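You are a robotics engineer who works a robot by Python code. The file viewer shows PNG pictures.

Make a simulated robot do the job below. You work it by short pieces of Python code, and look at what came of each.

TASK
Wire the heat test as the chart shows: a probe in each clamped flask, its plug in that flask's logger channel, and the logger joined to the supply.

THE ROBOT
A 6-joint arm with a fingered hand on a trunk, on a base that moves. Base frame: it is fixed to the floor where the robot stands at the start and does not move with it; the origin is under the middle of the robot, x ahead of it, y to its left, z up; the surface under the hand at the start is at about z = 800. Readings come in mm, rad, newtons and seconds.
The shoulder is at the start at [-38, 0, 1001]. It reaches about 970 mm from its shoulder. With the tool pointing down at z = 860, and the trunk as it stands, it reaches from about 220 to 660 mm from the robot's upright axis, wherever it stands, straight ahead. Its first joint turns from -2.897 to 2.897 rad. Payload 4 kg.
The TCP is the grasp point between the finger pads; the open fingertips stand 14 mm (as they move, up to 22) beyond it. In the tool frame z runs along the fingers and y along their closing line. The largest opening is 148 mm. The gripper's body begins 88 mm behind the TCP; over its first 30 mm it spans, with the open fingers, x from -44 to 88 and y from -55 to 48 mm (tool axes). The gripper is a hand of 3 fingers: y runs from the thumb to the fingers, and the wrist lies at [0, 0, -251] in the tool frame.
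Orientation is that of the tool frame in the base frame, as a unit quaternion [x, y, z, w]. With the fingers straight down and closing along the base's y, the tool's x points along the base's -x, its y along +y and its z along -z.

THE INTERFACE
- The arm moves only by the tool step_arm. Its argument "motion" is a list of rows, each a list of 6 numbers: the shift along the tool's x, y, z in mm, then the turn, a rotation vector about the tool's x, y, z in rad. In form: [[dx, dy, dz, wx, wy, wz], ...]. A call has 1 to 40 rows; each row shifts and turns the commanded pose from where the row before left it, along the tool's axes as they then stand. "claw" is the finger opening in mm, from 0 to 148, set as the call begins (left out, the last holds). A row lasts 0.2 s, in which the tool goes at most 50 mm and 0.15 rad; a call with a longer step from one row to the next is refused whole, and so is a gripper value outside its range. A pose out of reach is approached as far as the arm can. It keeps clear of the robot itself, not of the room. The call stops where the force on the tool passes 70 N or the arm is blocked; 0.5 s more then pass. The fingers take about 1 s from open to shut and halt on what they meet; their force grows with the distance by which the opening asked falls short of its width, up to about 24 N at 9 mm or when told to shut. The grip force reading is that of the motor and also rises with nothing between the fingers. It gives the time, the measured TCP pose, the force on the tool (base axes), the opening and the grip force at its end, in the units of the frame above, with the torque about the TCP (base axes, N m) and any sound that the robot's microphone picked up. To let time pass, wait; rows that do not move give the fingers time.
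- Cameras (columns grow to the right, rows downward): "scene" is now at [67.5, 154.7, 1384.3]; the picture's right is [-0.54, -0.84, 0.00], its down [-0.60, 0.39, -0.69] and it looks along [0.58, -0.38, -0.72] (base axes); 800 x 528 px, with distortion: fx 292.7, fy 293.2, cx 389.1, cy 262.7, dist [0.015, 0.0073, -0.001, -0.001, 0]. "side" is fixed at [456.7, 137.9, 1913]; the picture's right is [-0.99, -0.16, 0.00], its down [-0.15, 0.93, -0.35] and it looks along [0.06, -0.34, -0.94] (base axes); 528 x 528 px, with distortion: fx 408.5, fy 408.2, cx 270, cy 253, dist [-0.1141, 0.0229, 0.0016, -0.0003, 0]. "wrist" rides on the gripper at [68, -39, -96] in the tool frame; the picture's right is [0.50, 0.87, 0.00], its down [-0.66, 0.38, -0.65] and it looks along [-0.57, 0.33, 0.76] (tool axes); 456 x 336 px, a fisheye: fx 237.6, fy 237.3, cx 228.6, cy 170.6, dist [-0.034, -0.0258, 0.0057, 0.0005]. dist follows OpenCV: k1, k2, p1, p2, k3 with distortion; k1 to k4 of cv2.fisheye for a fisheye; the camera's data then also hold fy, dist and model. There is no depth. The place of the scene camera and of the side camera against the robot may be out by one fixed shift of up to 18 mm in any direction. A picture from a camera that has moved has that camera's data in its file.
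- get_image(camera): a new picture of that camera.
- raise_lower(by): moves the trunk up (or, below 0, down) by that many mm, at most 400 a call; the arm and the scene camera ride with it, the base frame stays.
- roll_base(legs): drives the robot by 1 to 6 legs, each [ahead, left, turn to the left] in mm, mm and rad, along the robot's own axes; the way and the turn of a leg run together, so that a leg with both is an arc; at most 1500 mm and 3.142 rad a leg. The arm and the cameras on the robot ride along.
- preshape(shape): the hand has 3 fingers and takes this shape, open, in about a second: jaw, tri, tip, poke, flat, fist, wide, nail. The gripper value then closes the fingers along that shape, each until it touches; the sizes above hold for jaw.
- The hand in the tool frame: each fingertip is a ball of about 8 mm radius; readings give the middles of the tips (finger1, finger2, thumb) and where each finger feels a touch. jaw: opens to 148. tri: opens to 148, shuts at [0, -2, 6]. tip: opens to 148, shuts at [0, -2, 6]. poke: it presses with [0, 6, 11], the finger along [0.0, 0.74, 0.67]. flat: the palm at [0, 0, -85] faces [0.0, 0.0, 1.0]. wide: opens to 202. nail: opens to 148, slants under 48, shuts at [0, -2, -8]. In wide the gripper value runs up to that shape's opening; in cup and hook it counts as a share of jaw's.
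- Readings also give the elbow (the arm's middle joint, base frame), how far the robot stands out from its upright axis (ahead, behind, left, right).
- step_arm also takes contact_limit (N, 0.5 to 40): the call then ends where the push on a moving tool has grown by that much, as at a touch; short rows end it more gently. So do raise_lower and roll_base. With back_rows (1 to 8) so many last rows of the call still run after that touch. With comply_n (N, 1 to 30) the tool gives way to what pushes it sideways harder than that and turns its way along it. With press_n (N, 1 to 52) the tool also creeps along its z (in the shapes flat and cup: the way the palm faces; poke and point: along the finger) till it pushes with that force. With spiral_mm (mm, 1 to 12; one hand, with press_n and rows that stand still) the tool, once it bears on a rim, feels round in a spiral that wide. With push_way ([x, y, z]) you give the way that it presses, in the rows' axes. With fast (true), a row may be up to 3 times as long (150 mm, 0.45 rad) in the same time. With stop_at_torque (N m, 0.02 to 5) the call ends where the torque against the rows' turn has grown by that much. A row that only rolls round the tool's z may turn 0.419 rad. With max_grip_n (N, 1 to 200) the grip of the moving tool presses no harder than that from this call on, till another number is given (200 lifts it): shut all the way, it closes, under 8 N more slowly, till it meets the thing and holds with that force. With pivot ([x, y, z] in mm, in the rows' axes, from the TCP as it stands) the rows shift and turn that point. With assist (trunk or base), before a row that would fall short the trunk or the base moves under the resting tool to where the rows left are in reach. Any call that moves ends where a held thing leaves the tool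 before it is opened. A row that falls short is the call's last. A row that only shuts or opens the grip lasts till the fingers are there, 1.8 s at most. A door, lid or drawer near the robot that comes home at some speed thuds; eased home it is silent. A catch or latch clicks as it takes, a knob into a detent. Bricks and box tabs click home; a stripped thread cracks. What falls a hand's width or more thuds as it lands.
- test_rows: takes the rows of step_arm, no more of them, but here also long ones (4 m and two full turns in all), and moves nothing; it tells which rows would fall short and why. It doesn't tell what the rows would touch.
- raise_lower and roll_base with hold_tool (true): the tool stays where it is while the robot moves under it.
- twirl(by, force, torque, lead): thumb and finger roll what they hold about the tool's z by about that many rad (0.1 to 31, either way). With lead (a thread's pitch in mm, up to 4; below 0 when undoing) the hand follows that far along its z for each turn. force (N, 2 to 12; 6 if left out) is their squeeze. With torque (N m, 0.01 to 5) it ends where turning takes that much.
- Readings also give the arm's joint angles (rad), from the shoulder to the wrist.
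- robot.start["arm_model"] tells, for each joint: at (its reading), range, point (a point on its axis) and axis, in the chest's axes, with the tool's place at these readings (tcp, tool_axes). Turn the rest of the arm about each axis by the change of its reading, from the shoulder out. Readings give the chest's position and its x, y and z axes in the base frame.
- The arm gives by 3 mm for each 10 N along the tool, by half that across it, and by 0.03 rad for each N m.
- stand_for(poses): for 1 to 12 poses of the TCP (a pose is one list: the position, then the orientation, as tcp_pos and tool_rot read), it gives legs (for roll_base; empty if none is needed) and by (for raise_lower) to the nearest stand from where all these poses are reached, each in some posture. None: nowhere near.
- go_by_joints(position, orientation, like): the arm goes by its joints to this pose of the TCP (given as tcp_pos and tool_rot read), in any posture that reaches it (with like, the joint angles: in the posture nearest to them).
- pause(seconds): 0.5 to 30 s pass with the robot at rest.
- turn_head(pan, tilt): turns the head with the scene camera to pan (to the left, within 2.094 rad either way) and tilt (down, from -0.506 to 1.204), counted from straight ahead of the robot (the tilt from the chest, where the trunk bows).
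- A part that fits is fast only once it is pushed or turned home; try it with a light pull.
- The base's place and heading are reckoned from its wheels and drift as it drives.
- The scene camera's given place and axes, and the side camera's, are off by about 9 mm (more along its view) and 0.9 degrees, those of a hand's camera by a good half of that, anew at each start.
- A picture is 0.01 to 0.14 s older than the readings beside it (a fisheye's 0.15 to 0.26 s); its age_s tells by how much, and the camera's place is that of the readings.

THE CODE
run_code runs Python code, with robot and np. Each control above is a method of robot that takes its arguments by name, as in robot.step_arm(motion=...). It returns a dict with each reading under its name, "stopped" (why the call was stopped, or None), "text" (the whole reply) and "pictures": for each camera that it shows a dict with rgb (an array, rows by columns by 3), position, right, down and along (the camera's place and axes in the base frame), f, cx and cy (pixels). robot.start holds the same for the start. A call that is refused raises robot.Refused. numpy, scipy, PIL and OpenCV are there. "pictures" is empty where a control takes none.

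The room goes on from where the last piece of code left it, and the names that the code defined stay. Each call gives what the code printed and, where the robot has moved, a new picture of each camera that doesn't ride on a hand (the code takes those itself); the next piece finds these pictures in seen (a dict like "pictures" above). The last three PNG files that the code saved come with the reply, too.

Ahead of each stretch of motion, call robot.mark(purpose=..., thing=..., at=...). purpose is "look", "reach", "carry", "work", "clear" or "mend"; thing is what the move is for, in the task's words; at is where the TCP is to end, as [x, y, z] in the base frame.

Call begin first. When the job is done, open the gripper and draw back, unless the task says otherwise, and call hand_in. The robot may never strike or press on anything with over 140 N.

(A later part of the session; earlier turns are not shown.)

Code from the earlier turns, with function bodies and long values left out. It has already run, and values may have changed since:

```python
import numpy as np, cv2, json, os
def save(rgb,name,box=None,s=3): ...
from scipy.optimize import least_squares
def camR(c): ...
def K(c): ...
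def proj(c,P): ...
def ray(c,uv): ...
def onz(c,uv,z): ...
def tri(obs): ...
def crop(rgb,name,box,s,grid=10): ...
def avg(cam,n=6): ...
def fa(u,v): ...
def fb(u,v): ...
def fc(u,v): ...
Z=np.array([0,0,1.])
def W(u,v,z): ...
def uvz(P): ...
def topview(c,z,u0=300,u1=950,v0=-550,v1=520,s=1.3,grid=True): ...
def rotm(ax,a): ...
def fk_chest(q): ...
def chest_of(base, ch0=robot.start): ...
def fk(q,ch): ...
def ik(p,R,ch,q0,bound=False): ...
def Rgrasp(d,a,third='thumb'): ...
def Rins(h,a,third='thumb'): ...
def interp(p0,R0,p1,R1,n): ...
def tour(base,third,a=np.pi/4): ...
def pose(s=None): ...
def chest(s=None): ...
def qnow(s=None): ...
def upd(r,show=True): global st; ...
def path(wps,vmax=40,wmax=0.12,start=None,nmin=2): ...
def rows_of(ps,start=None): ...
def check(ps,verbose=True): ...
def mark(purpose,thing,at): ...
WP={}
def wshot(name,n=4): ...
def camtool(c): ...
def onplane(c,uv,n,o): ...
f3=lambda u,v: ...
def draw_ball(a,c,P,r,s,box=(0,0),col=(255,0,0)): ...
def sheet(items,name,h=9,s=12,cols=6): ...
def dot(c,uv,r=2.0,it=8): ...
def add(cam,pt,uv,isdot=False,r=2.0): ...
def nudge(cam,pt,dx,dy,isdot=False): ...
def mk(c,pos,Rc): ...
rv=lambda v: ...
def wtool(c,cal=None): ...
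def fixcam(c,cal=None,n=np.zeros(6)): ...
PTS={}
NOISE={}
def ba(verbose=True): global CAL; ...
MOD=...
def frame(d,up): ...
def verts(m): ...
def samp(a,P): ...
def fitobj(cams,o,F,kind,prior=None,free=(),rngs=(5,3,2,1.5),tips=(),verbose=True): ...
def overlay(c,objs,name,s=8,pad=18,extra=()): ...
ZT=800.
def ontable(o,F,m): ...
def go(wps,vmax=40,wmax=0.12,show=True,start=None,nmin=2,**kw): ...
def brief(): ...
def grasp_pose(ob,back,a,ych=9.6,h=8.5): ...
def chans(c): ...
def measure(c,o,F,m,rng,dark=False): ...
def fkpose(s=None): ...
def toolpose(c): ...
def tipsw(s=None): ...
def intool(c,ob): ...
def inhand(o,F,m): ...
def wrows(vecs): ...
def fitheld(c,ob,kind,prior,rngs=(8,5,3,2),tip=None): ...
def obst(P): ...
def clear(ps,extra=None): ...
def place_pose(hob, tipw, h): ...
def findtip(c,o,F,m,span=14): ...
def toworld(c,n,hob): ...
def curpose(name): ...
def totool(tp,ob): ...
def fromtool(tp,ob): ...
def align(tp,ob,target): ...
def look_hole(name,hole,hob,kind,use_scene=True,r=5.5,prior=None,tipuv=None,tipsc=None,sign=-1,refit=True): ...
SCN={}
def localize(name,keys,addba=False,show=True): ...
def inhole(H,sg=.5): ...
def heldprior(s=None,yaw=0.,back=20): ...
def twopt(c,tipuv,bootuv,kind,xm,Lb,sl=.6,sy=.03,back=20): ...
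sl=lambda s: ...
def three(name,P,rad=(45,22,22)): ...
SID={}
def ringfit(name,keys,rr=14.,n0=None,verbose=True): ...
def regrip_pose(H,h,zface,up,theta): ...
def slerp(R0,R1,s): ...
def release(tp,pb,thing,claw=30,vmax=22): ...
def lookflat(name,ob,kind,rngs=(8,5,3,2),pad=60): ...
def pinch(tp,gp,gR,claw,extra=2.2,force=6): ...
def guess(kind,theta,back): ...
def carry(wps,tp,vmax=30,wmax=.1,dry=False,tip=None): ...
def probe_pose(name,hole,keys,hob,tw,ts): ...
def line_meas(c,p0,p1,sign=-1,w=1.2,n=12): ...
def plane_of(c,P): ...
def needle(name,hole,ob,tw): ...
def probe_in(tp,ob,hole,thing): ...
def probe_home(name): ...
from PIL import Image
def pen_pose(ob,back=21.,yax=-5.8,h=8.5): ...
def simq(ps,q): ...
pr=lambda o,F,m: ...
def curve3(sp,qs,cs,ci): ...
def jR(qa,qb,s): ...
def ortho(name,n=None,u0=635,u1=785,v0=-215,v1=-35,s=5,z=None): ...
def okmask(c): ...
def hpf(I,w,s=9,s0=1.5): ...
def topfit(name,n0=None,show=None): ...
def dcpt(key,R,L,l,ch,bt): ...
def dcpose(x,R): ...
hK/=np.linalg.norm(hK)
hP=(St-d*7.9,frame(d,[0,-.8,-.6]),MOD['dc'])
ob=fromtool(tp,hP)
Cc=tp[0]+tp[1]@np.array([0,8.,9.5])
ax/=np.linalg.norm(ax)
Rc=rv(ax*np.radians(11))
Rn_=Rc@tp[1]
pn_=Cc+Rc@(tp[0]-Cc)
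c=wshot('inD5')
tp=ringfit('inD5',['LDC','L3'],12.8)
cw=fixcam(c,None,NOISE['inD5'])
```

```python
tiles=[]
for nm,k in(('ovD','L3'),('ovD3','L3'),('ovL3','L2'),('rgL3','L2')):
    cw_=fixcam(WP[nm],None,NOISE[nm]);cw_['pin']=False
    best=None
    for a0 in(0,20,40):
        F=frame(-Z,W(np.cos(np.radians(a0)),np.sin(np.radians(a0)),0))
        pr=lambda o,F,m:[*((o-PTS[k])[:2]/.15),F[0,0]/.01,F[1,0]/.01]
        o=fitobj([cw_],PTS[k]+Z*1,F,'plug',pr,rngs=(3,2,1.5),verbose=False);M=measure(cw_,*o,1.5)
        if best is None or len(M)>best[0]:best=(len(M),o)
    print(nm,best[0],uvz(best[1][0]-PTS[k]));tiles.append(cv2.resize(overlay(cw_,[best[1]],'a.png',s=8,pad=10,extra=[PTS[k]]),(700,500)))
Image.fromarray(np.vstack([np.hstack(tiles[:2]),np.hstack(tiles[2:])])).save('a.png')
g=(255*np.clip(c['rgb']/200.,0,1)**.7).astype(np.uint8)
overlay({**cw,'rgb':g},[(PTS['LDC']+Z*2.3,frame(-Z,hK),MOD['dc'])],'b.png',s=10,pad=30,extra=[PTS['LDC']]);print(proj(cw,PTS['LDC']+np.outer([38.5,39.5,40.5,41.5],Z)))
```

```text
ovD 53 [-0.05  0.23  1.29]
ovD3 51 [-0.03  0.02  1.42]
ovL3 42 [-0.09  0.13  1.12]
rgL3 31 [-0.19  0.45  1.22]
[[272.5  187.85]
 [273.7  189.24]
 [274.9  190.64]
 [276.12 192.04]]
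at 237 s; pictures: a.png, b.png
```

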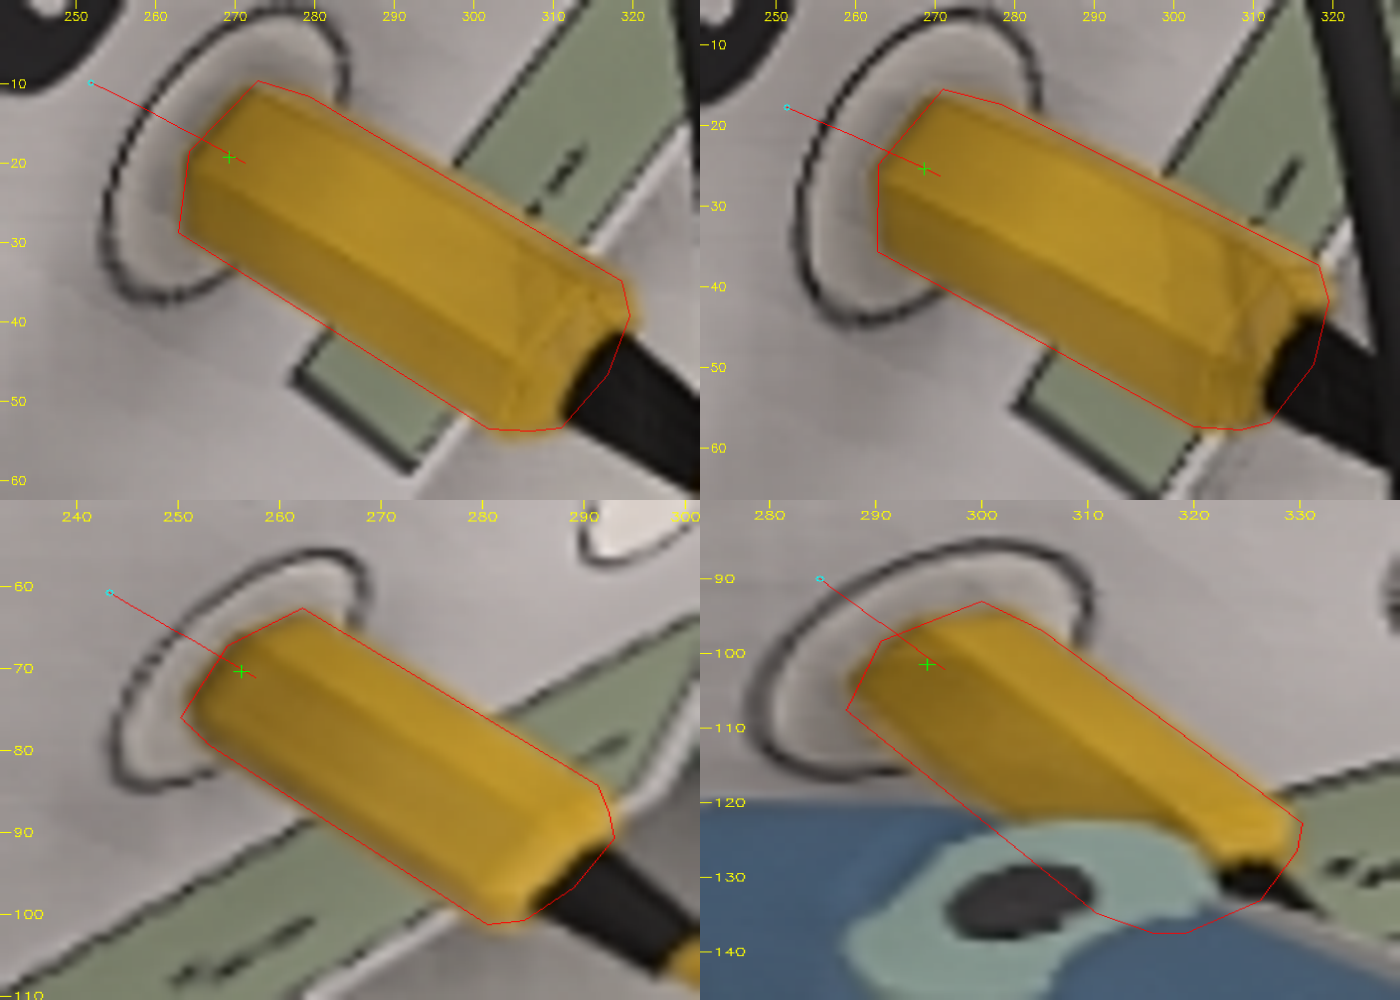

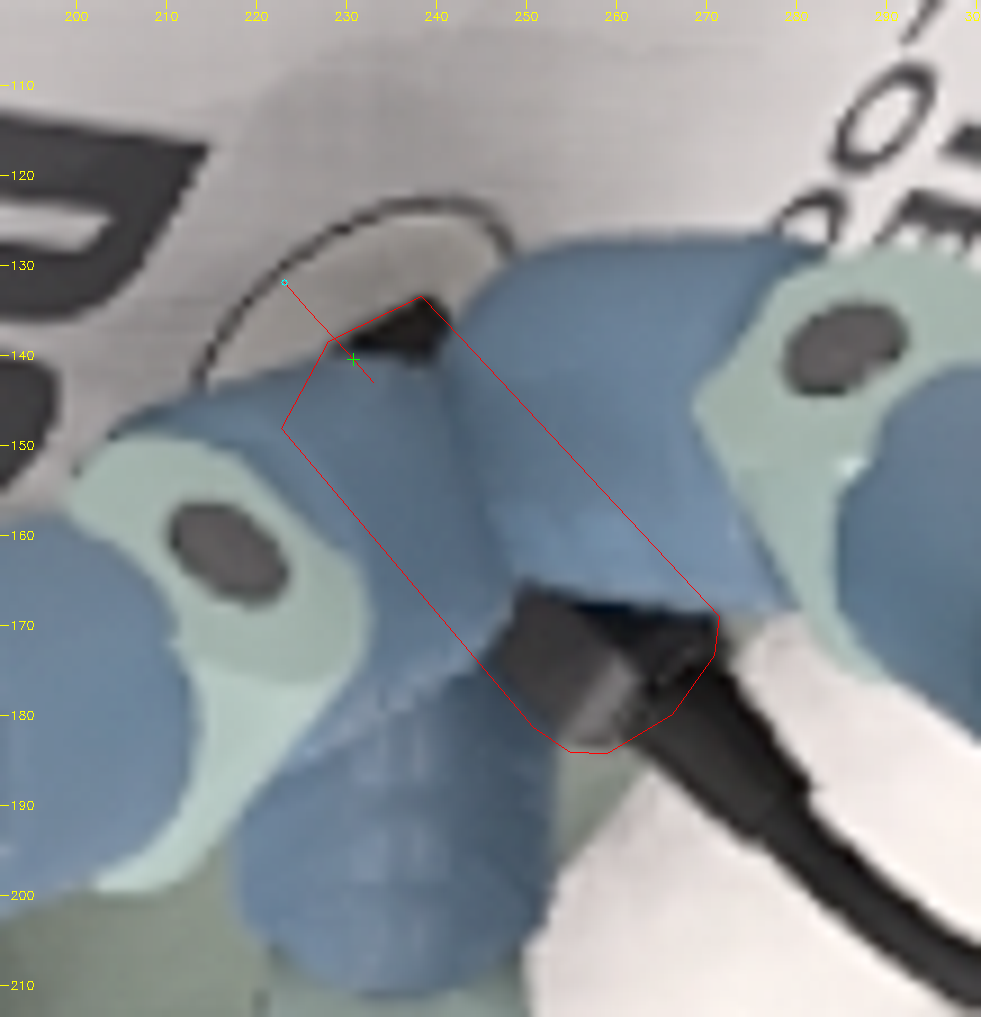

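```python
upd(robot.step_arm(motion=wrows([-Z*1.1]*3),contact_limit=7),False);brief()
c=wshot('inD6');tp=ringfit('inD6',['LDC','L3'],12.8);cw=fixcam(c,None,NOISE['inD6']);print(uvz(tp[0]-PTS['LDC']))
g=(255*np.clip(c['rgb']/200.,0,1)**.7).astype(np.uint8)
overlay({**cw,'rgb':g},[(PTS['LDC']+Z*2.3,frame(-Z,hK),MOD['dc'])],'a.png',s=10,pad=30,extra=[PTS['LDC']])
SCN['k1']=avg('scene',8);SID['k1']=avg('side',8)
crop(SCN['k1']['rgb'],'b.png',(322,280,372,315),20,5);crop(SID['k1']['rgb'],'c.png',(205,305,250,350),20,5)
```

```text
time_s: 237.6 | tcp_pos: [574.9, -452.6, 870.6] | force: [-0.8, 0.3, 12.3] | torque: [-0.02, -0.2, 0.02] | finger_gap: 7.3 | gripper_force: 12.6 | fingertips: [[10.8, 4.5, 4.5], [-9.8, 7.5, 3.9], [1.1, -1.2, 2.3]] | touch: [[6.1, 6.9, 9.5], [-5.7, 8.2, 9.0], -] | joint angles: [0.867, 0.524, 0.0, 1.655, 1.141, 0.604, -1.45]
inD6 n 61 [ 0.64 -0.28  0.83 -0.05  0.08  0.05] r 12.74 rms 0.13
[-13.9   -0.65  16.7 ]
at 238 s; pictures: scene, side, a.png, b.png, c.png
```

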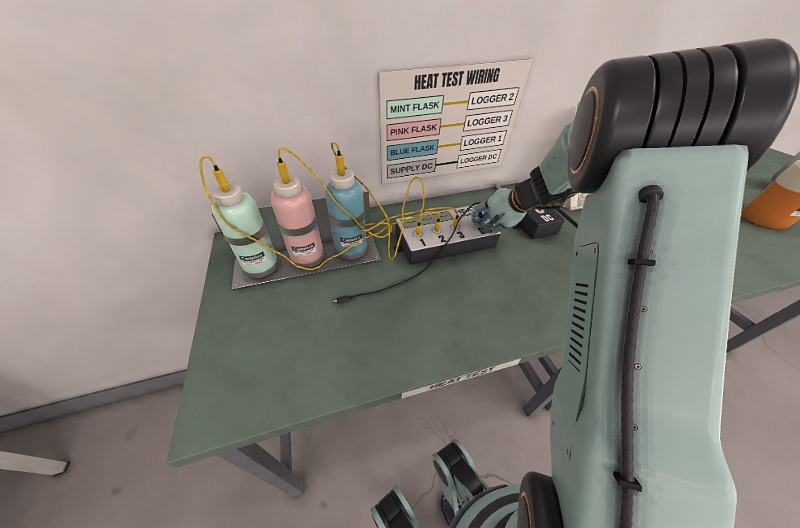

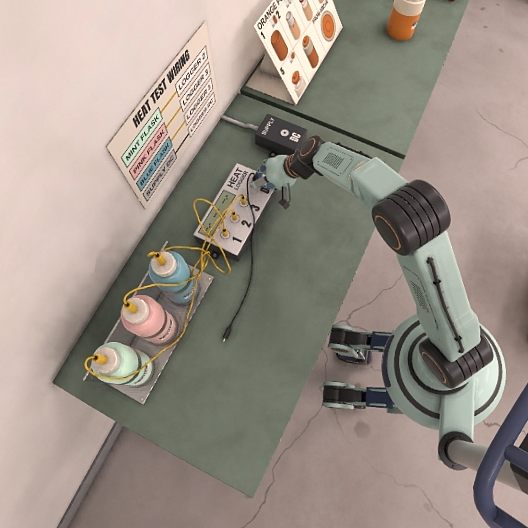

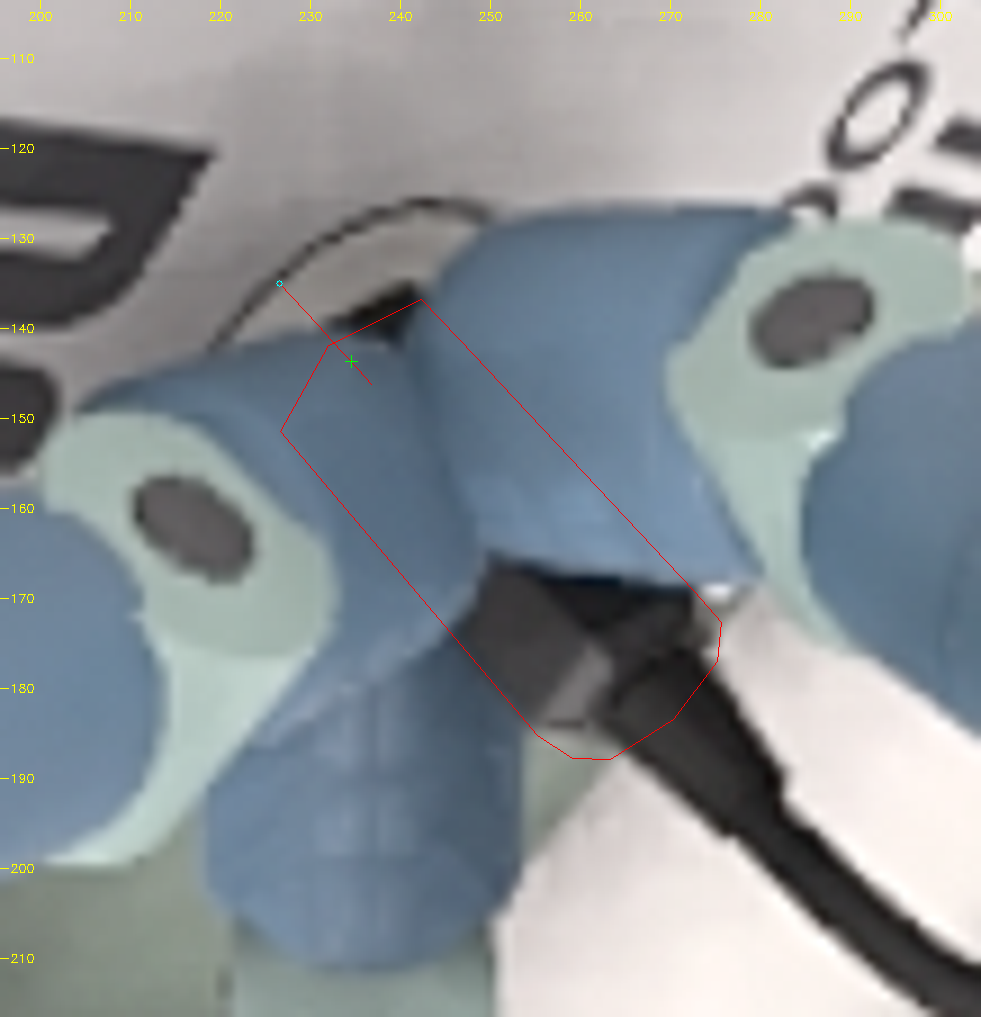

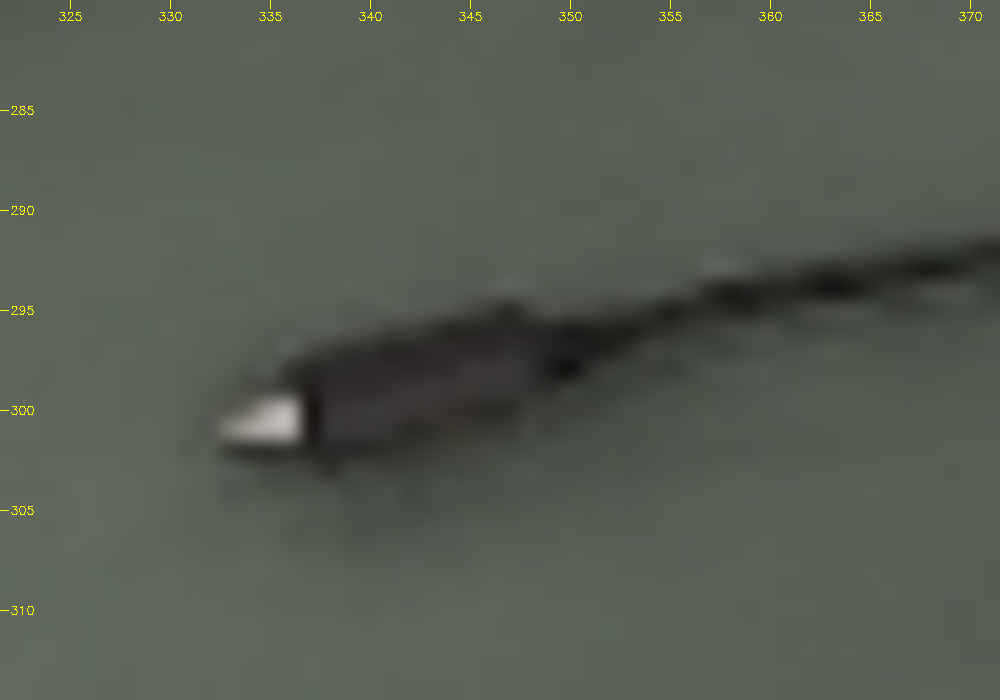

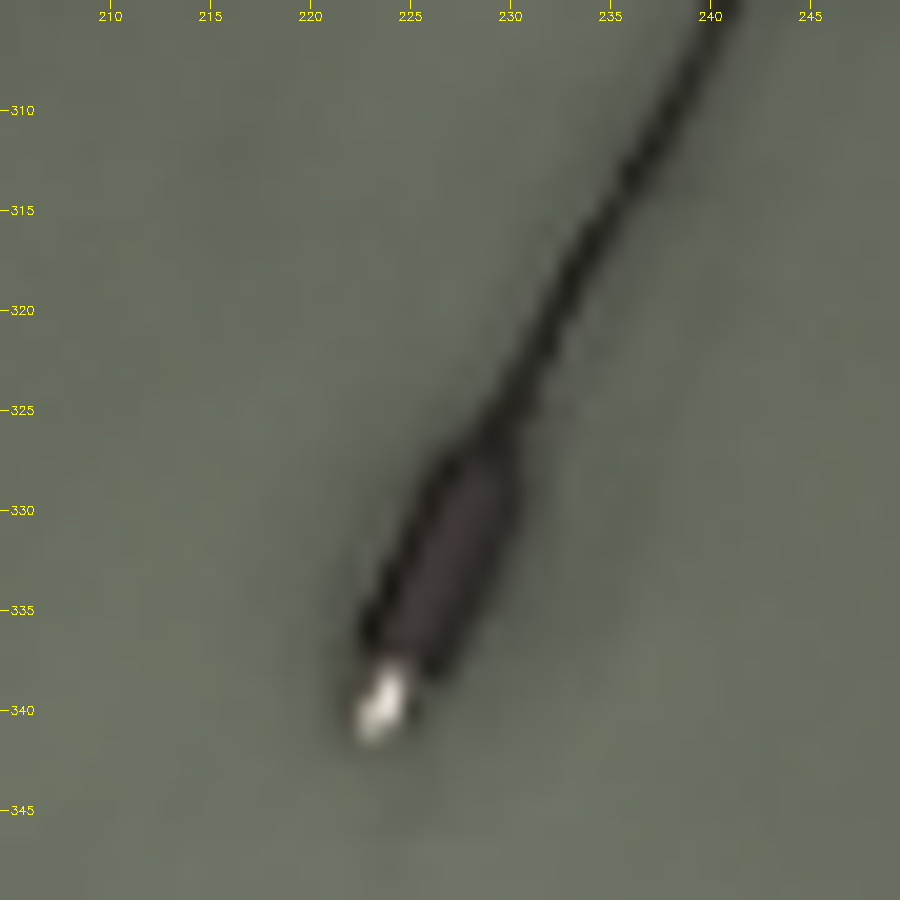

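```python
cs=fixcam(SCN['k1']);ci=fixcam(SID['k1'],None,NOISE['SI']);zc=ZT+6.1
A=(onz(cs,(332.4,301.0),zc)+onz(ci,(222.9,341.7),zc))/2;B=(onz(cs,(348.5,297.4),zc)+onz(ci,(228.7,327.4),zc))/2
d=(A-B)/np.linalg.norm(A-B);print(uvz(A),uvz(B),np.linalg.norm(A-B),uvz(d))
oK=((A+B)/2+d*(39.3/2-10.6)+W(-1.5,-.5,0),frame(d,Z),MOD['dc'])
gp,gR=grasp_pose(oK,22,55,8.0);print(uvz(gp))
for pt in([88,-39,-96],[88,-55,-96],[88,-55,-118],[88,-30,-118],[80,-60,-125]):
    P=gp+gR@np.array(pt,float);print(pt,uvz(P).round(0),round(obst(P)['blue']))
p0,R0=tp;pb=p0+Z*42+hK*55
qa,_=ik(pb,R0,chest(),qnow());pre=gp+Z*17;qb,e=ik(pre,gR,chest(),np.array([0.3,.5,2,1.3,1.1,.5]));print(qa,qb,e)
wps=[(W(575,-170,945),jR(qa,qb,.3)[1]),(W(535,0,925),jR(qa,qb,.7)[1]),(gp+Z*50+W(-14,-30,0),slerp(jR(qa,qb,.7)[1],gR,.93)),(pre,gR)]
pp=path(wps,32,.13,start=(pb,R0));qs=check([(pb,R0)]+pp);clear(pp)
crop(SID['k1']['rgb'],'a.png',(150,160,300,360),6,10)
```

```text
[573.06 176.52 806.1 ] [575.21 136.93 806.1 ] 39.65348082052576 [-0.05  1.    0.  ]
[573.38 142.56 818.78]
[88, -39, -96] [664.  91. 906.] 30
[88, -55, -96] [664. 100. 919.] 30
[88, -55, -118] [665.  82. 932.] 31
[88, -30, -118] [666.  68. 911.] 35
[80, -60, -125] [657.  79. 940.] 40
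[ 0.95  0.38  1.8   1.13  0.67 -1.49] [0.41 0.59 1.77 1.14 1.21 0.62] 6.756131501933578e-16
rows 22 qend [0.41 0.59 1.77 1.14 1.21 0.62] err 0.000 margin [1.89 1.47 0.56 1.72 0.75 1.51] min|q5| 0.60 maxdq [0.08 0.15 0.14 0.03 0.07 0.13]
clear {'palm': (42, 'table', 20), 'cuff': (62, 'logger', 20), 'wrist': (78, 'logger', 20), 'cam': (12, 'blue', 20), 'k1': (28, 'table', 20), 'k2': (28, 'table', 20), 'kt': (87, 'table', 20)}
at 238 s; pictures: a.png
```

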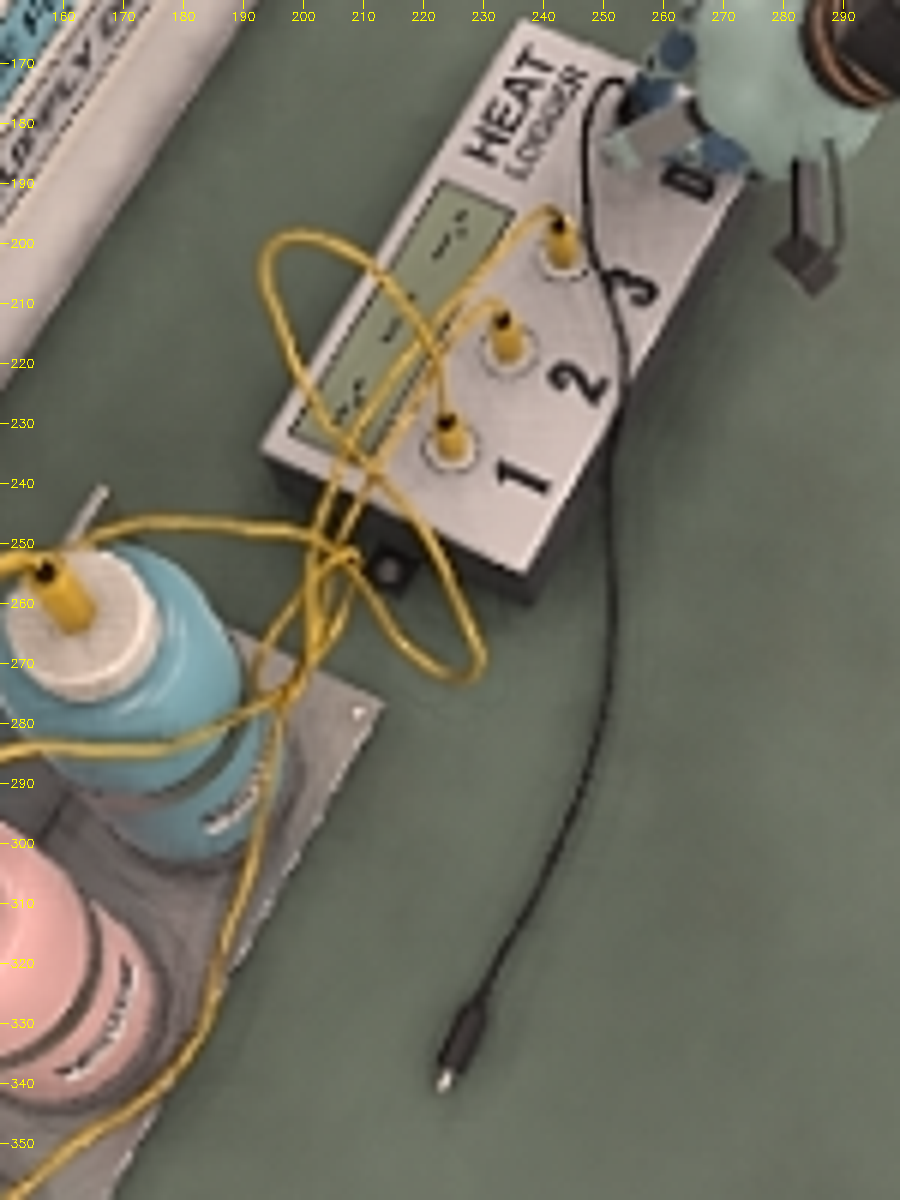

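```python
mark('clear','DC lead plug for the logger',pb)
ps=[(p0+Z*.5,R0),(p0+Z*2.5,R0)]+path([(pb,R0)],22,start=(p0+Z*2.5,R0))
upd(robot.step_arm(motion=rows_of(ps,(p0-Z*3,R0)),claw=26),False);brief();print(pose()[0]-pb)
c=wshot('offD');save(c['rgb'],'c.png',None,2.5)
s1=toolpose(c)
mark('reach','DC lead plug for the supply',gp)
go(wps,32,.13,start=s1,claw=24)
c=wshot('hovK1',8);cc=fixcam(c);g=(255*np.clip(c['rgb']/150.,0,1)**.6).astype(np.uint8);overlay({**cc,'rgb':g},[oK],'a.png',pad=20,s=13)
```

```text
time_s: 239.5 | tcp_pos: [521.6, -442.5, 911.1] | force: [-0.8, 0.3, 0.1] | torque: [0.01, -0.01, -0.03] | finger_gap: 26.3 | gripper_force: 0.0 | fingertips: [[19.1, 9.7, 6.8], [-18.3, 10.7, 5.7], [-0.2, -20.4, 5.8]] | joint angles: [0.946, 0.377, 0.0, 1.798, 1.119, 0.667, -1.478]
[-1.02  0.23 -2.64]
time_s: 244.0 | tcp_pos: [589.4, -34.0, 835.5] | force: [-0.4, -0.4, -0.6] | torque: [0.02, -0.01, 0.02] | finger_gap: 22.9 | gripper_force: 0.1 | fingertips: [[16.5, 10.2, 5.7], [-16.5, 10.1, 6.3], [0.1, -20.5, 6.2]] | joint angles: [0.4, 0.588, 0.0, 1.773, 1.141, 1.208, 0.63]
  off [-0.37  1.45 -0.28] [-0.13  0.3   0.07]
at 244 s; pictures: scene, side, c.png, a.png
```

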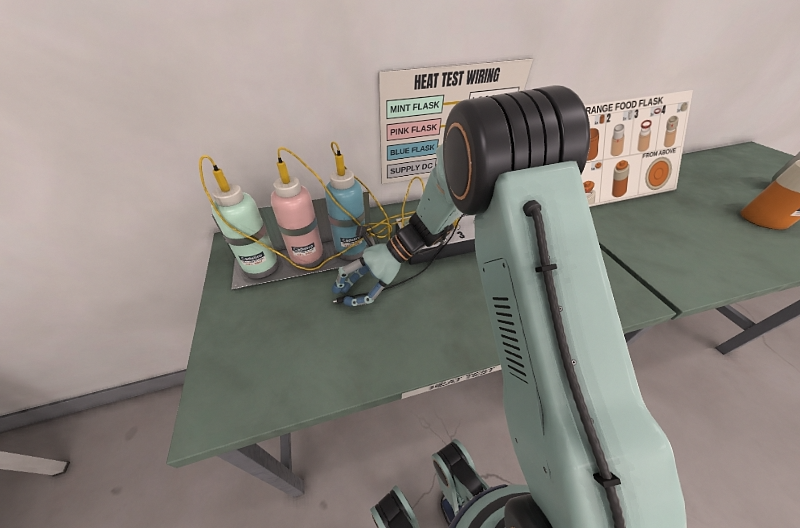

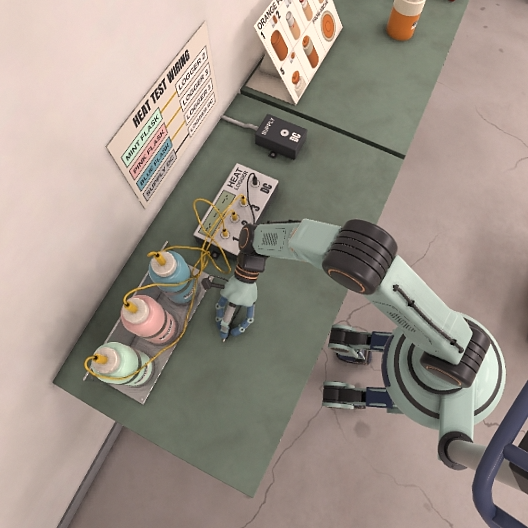

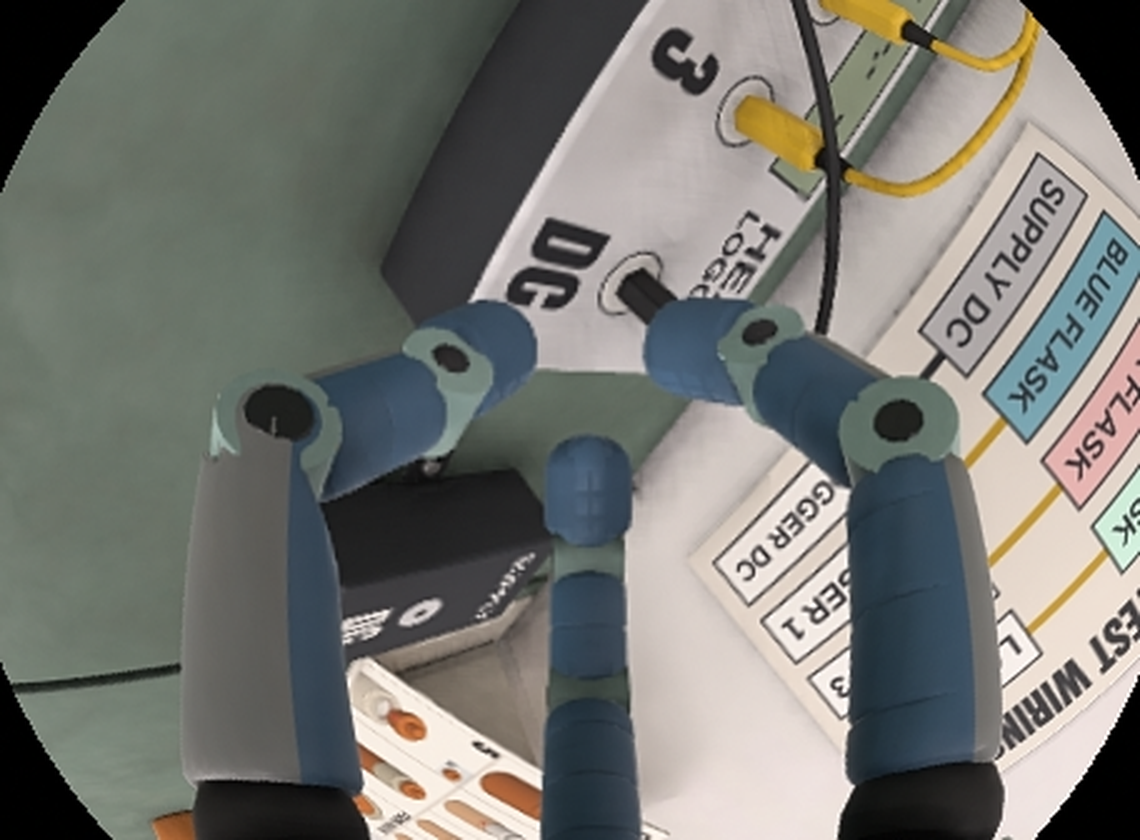

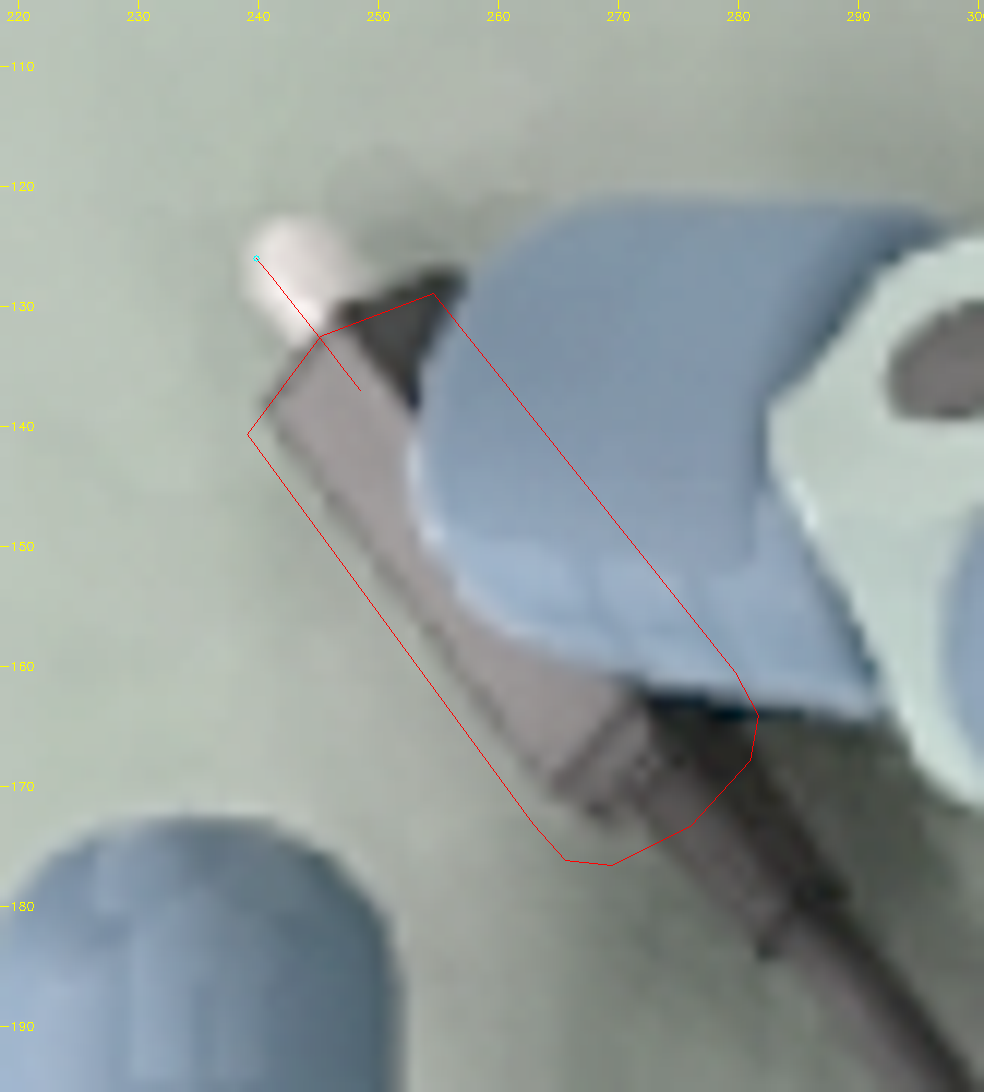

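```python
O1={('f',1):(240.3,138.2),('f',2):(246.5,130.2),('f',3):(256,126.5),('r',1):(264.7,170),('r',2):(271.3,162.8),('e',1):(268.6,172.5),('tip',0):(240.6,123.4),('boot',0):(285.5,181)}
DIM=(7.06,28.72,10.61,2.03,9.81)
def f(x):
    o,F=dcpose(x,7.06);return (proj(cc,np.array([dcpt(q,*DIM) for q in O1])@F.T+o)-np.array(list(O1.values()))).ravel()
s=least_squares(f,[573,166,0]);print(s.x,s.fun.round(1));oK=(*dcpose(s.x,7.06),MOD['dc'])
gp,gR=grasp_pose(oK,22,55,8.0);tp=curpose('hovK1');print(uvz(gp-tp[0]))
pinch(tp,gp,gR,24,extra=2.4,force=6)
c=wshot('gK1');g=(255*np.clip(c['rgb']/150.,0,1)**.7).astype(np.uint8);save(g,'a.png',(150,70,330,240),5);tp=curpose('gK1');print(tp[0]-gp)
dG=np.array([-.05,-.74,.67]);dG/=np.linalg.norm(dG);hG=(np.array([-2,-14.,32.])-dG*10.6,frame(dG,[0,-.8,-.6]),MOD['dc'])
hS=W(-1,0,0)
p1,R1=place_pose(hG,PTS['SDC']+Z*10,hS)
pn,Rn=place_pose(hG,W(652,-455,878),hS)
qa,_=ik(tp[0]+Z*50+W(-30,-20,0),tp[1],chest(),qnow());qb,e=ik(pn,Rn,chest(),np.array([1.2,.5,1.7,1.7,.7,-2.1]));print(qa,qb,e)
wps=[(tp[0]+Z*55+W(-35,-25,0),jR(qa,qb,.05)[1]),(W(490,-30,920),jR(qa,qb,.28)[1]),(W(490,-220,930),jR(qa,qb,.56)[1]),(W(545,-390,925),jR(qa,qb,.84)[1]),(pn,Rn)]
qs=carry(wps,tp,26,.11,dry=True,tip=np.array([0,-15,30.]));print(qs[::3])
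```

```text
[573.88 165.77  -0.05] [-0.1  0.  -0.2 -0.3 -0.2 -0.1 -0.5  0.6  0.2 -0.4  0.4 -0.6  0.3  0.2  0.   0.6]
[  1.74  -0.45 -15.88]
time_s: 246.4 | tcp_pos: [591.1, -36.3, 819.3] | force: [-0.5, -0.3, 0.6] | torque: [-0.01, -0.04, 0.02] | finger_gap: 23.5 | gripper_force: 0.1 | fingertips: [[16.8, 9.0, 6.4], [-16.6, 9.0, 5.6], [0.1, -20.5, 6.2]] | touch: [[19.7, 15.9, 11.5], [-20.2, 15.9, 11.1], -] | joint angles: [0.403, 0.623, 0.0, 1.766, 1.157, 1.203, 0.595] | stopped in row 9: the force on the tool changed by as much as was asked; the commanded pose now lies on the row's line, as far along as the tool got
time_s: 248.1 | tcp_pos: [590.7, -35.2, 818.6] | force: [0.0, 0.0, 0.6] | mean force: [-0.16, -0.21, 1.3] | torque: [0.01, 0.04, 0.01] | finger_gap: 4.8 | gripper_force: 6.1 | fingertips: [[12.1, 3.5, 6.2], [-12.1, 4.1, 6.1], [1.0, -5.2, 3.5]] | touch: [[6.0, 5.5, 7.6], [-6.5, 6.5, 6.2], [-0.5, -0.1, 7.2]] | joint angles: [0.403, 0.627, 0.0, 1.766, 1.157, 1.203, 0.592]
[-0.75 -0.39 -0.69]
[0.46 0.48 1.88 1.11 1.25 0.61] [ 1.2   0.66  1.46  1.33  0.79 -1.71] 1.254377110665851e-15
rows 32 qend [ 1.2   0.66  1.46  1.33  0.79 -1.71] err 0.000 margin [1.56 1.4  0.41 1.54 0.79 1.29] min|q5| 0.79 maxdq [0.06 0.07 0.07 0.03 0.05 0.1 ]
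clear {'palm': (57, 'table', 0), 'cuff': (82, 'logger', 0), 'wrist': (100, 'logger', 0), 'cam': (33, 'blue', 0), 'k1': (44, 'table', 0), 'k2': (40, 'table', 0), 'kt': (82, 'supply', 28), 'tip': (25, 'supply', 28)}
[[ 0.4   0.63  1.77  1.16  1.2   0.59]
 [ 0.41  0.58  1.8   1.15  1.21  0.59]
 [ 0.5   0.39  1.99  1.15  1.19  0.41]
 [ 0.67  0.26  2.12  1.13  1.19  0.12]
 [ 0.86  0.22  2.16  1.1   1.21 -0.19]
 [ 1.03  0.22  2.14  1.07  1.22 -0.49]
 [ 1.17  0.27  2.07  1.09  1.21 -0.77]
 [ 1.24  0.35  1.96  1.13  1.17 -1.03]
 [ 1.28  0.43  1.83  1.18  1.09 -1.27]
 [ 1.3   0.52  1.7   1.26  1.   -1.52]
 [ 1.23  0.62  1.53  1.32  0.85 -1.67]]
at 248 s; pictures: scene, side, a.png
```

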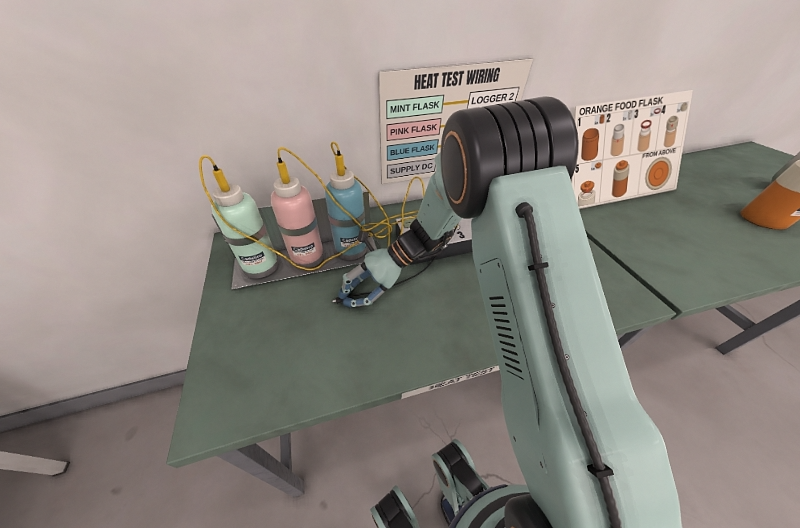

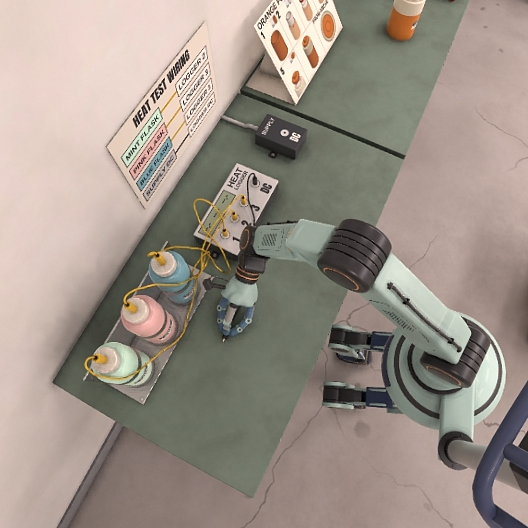

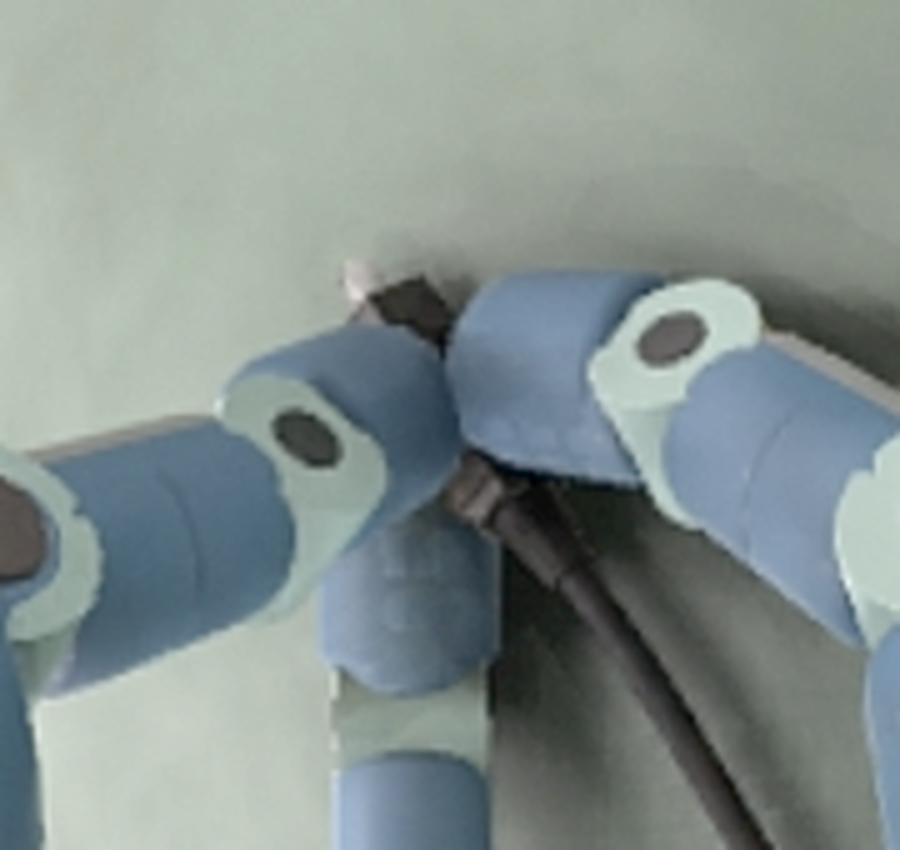

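```python
mark('carry','DC lead plug for the supply',p1)
carry(wps,tp,26,.11)
c=three('frS',PTS['SDC']+W(-25,0,20),rad=(45,40,40));g=(255*np.clip(c['rgb']/160.,0,1)**.6).astype(np.uint8);crop(g,'c.png',(185,85,295,200),9,5)
```

```text
time_s: 254.9 | tcp_pos: [472.1, -623.4, 909.5] | force: [0.3, 0.7, -0.8] | torque: [-0.02, -0.04, 0.02] | finger_gap: 3.6 | gripper_force: 5.9 | fingertips: [[11.0, 4.0, 5.2], [-9.6, 4.2, 5.0], [0.6, -3.9, 4.3]] | touch: [[5.8, 4.8, 8.2], [-5.0, 5.3, 8.0], -] | joint angles: [1.197, 0.665, 0.0, 1.464, 1.326, 0.789, -1.705]
at 255 s; pictures: scene, side, a.png, c.png
```

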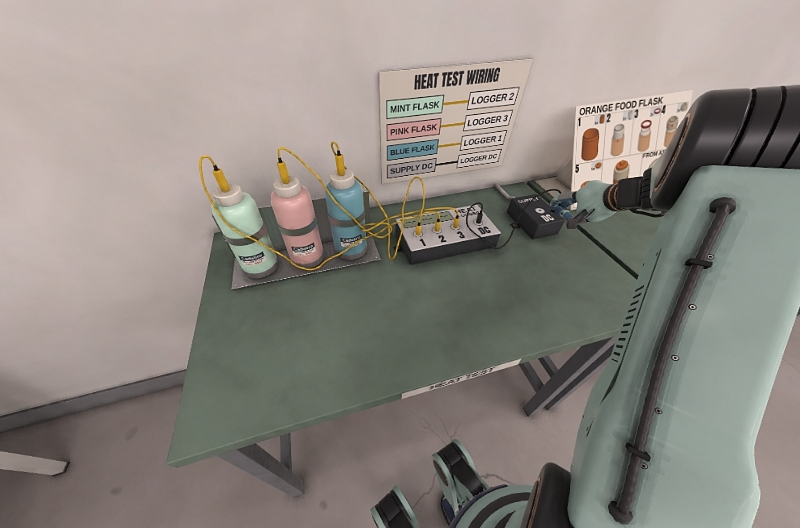

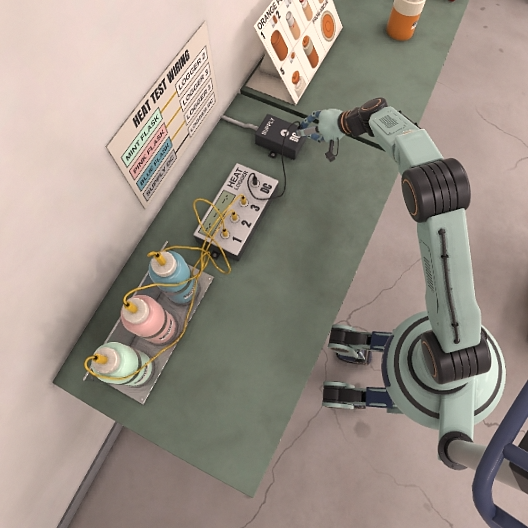

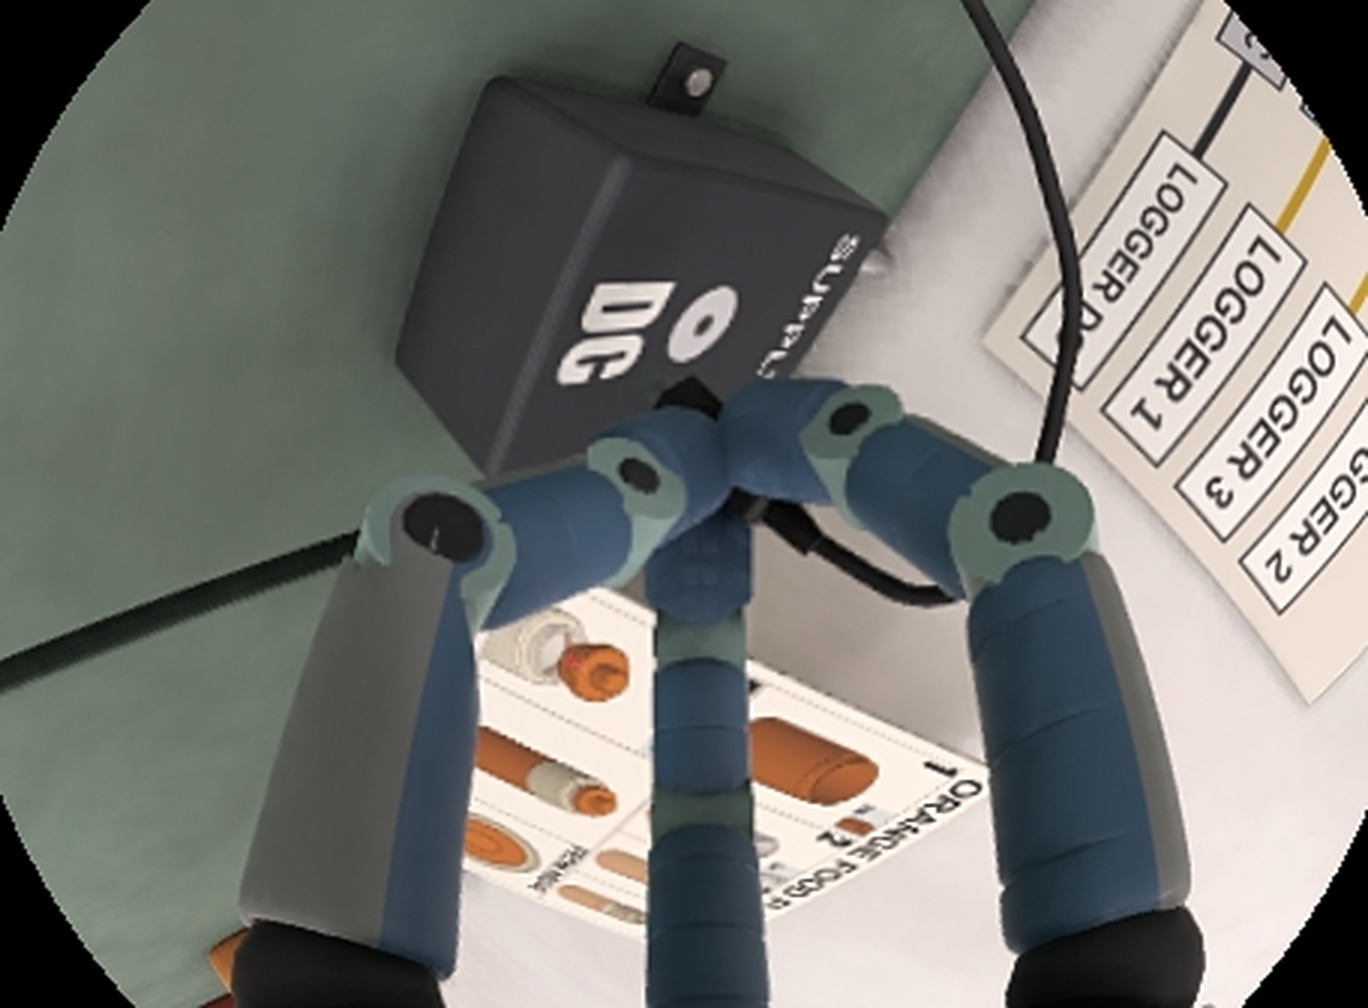

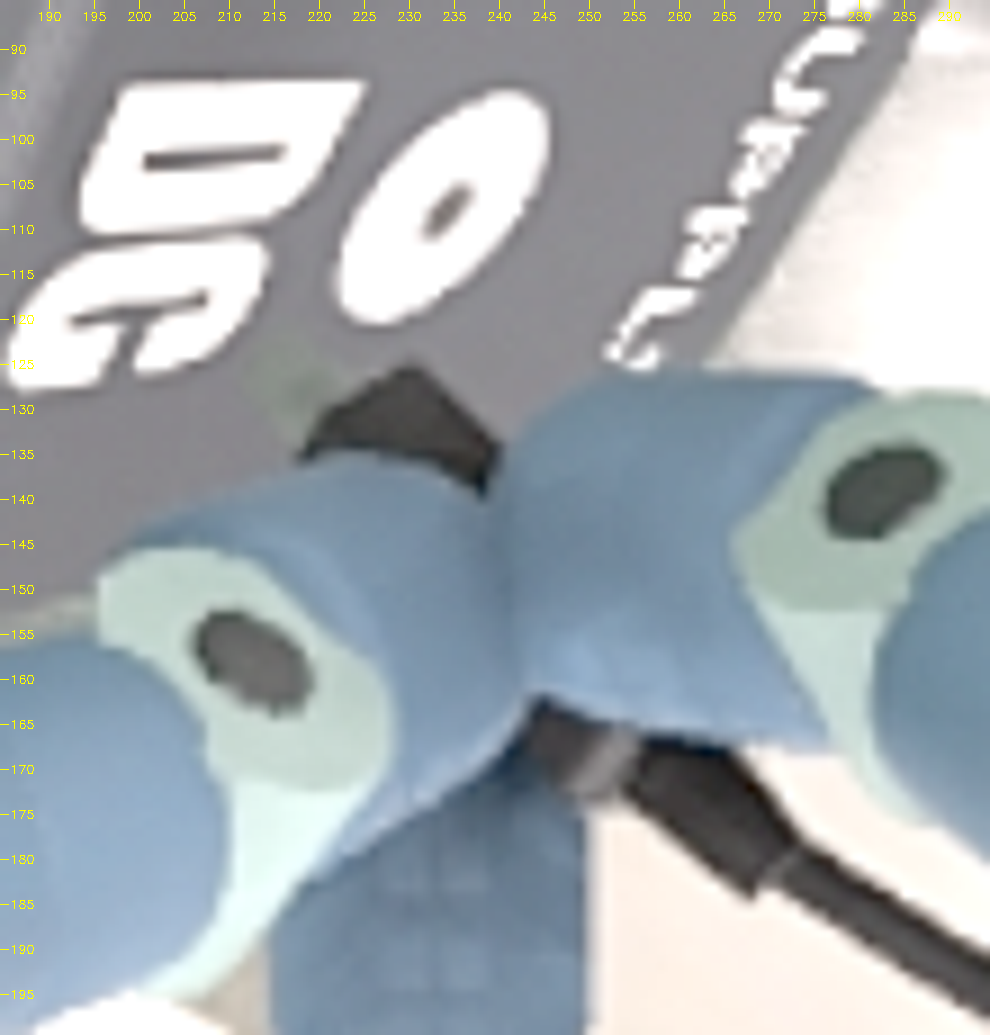

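```python
def discfit(c,P,r=12.3):
    # bright disc on dark: edge points
    lin=c['rgb'].astype(np.float32).mean(2);t=np.linspace(0,2*np.pi,48,endpoint=False);E=np.c_[np.cos(t),np.sin(t),0*t]
    uv=proj(c,P+E*r);tg=np.roll(uv,-1,0)-np.roll(uv,1,0);nn=np.c_[tg[:,1],-tg[:,0]];nn/=np.linalg.norm(nn,axis=1)[:,None];nn*=np.sign(((uv-uv.mean(0))*nn).sum(1))[:,None]
    ts=np.arange(-2.5,2.51,.2);M=[];fing=chans(c)[2].astype(np.float32)
    for e,p,q in zip(E,uv,nn):
        Q=p+np.outer(ts,q);g=samp(lin,Q-q*.6)-samp(lin,Q+q*.6);b=np.argmax(g)
        if g[b]<30 or b in(0,len(ts)-1) or (c['model']=='fisheye' and samp(fing,Q).max()>.2):continue
        w=np.clip(g-.5*g[b],0,None)*(np.abs(ts-ts[b])<1.2);M.append((e,q,p+q*(w@ts)/w.sum()))
    return [np.array([m[i] for m in M]) for i in range(3)]
ringfit('offD',['LDC','L3','L2'],12.8)
s10=avg('scene',10);i10=avg('side',10);cs=fixcam(s10);ci=fixcam(i10,None,NOISE['SI'])
for cam in(cs,ci):
    uv=proj(cam,PTS['L1']);print('ref',[np.round(dot(cam,proj(cam,PTS['SDC'])[0])-proj(cam,PTS['SDC'])[0],2)])
print('earlier LDC residuals',[np.round(dot(cam,proj(cam,PTS['LDC'])[0])-proj(cam,PTS['LDC'])[0],2) for cam in(fixcam(SCN['k0']),fixcam(SID['preP'],None,NOISE['SI']))])
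cw=fixcam(WP['frS']);co=fixcam(WP['offD'],None,NOISE['offD'])
print(proj(cw,PTS['SDC']),dot(WP['frS'],(234.2,108),3.5),proj(co,PTS['SDC']))
crop(WP['offD']['rgb'],'a.png',(150,228,190,260),20,5)
crop(i10['rgb'],'b.png',(272,112,322,152),20,5);crop(s10['rgb'],'c.png',(528,182,578,222),20,5)
```

```text
offD n 109 [ 3.21  0.26 -0.48 -0.03  0.08  0.05] r 12.79 rms 0.48
ref [array([ 0.02, -0.01])]
ref [array([0.82, 0.49])]
earlier LDC residuals [array([-0.1 ,  0.14]), array([0.02, 0.09])]
[[232.09 104.24]] [234.19 107.98] [[167.94 244.67]]
at 255 s; pictures: a.png, b.png, c.png
```

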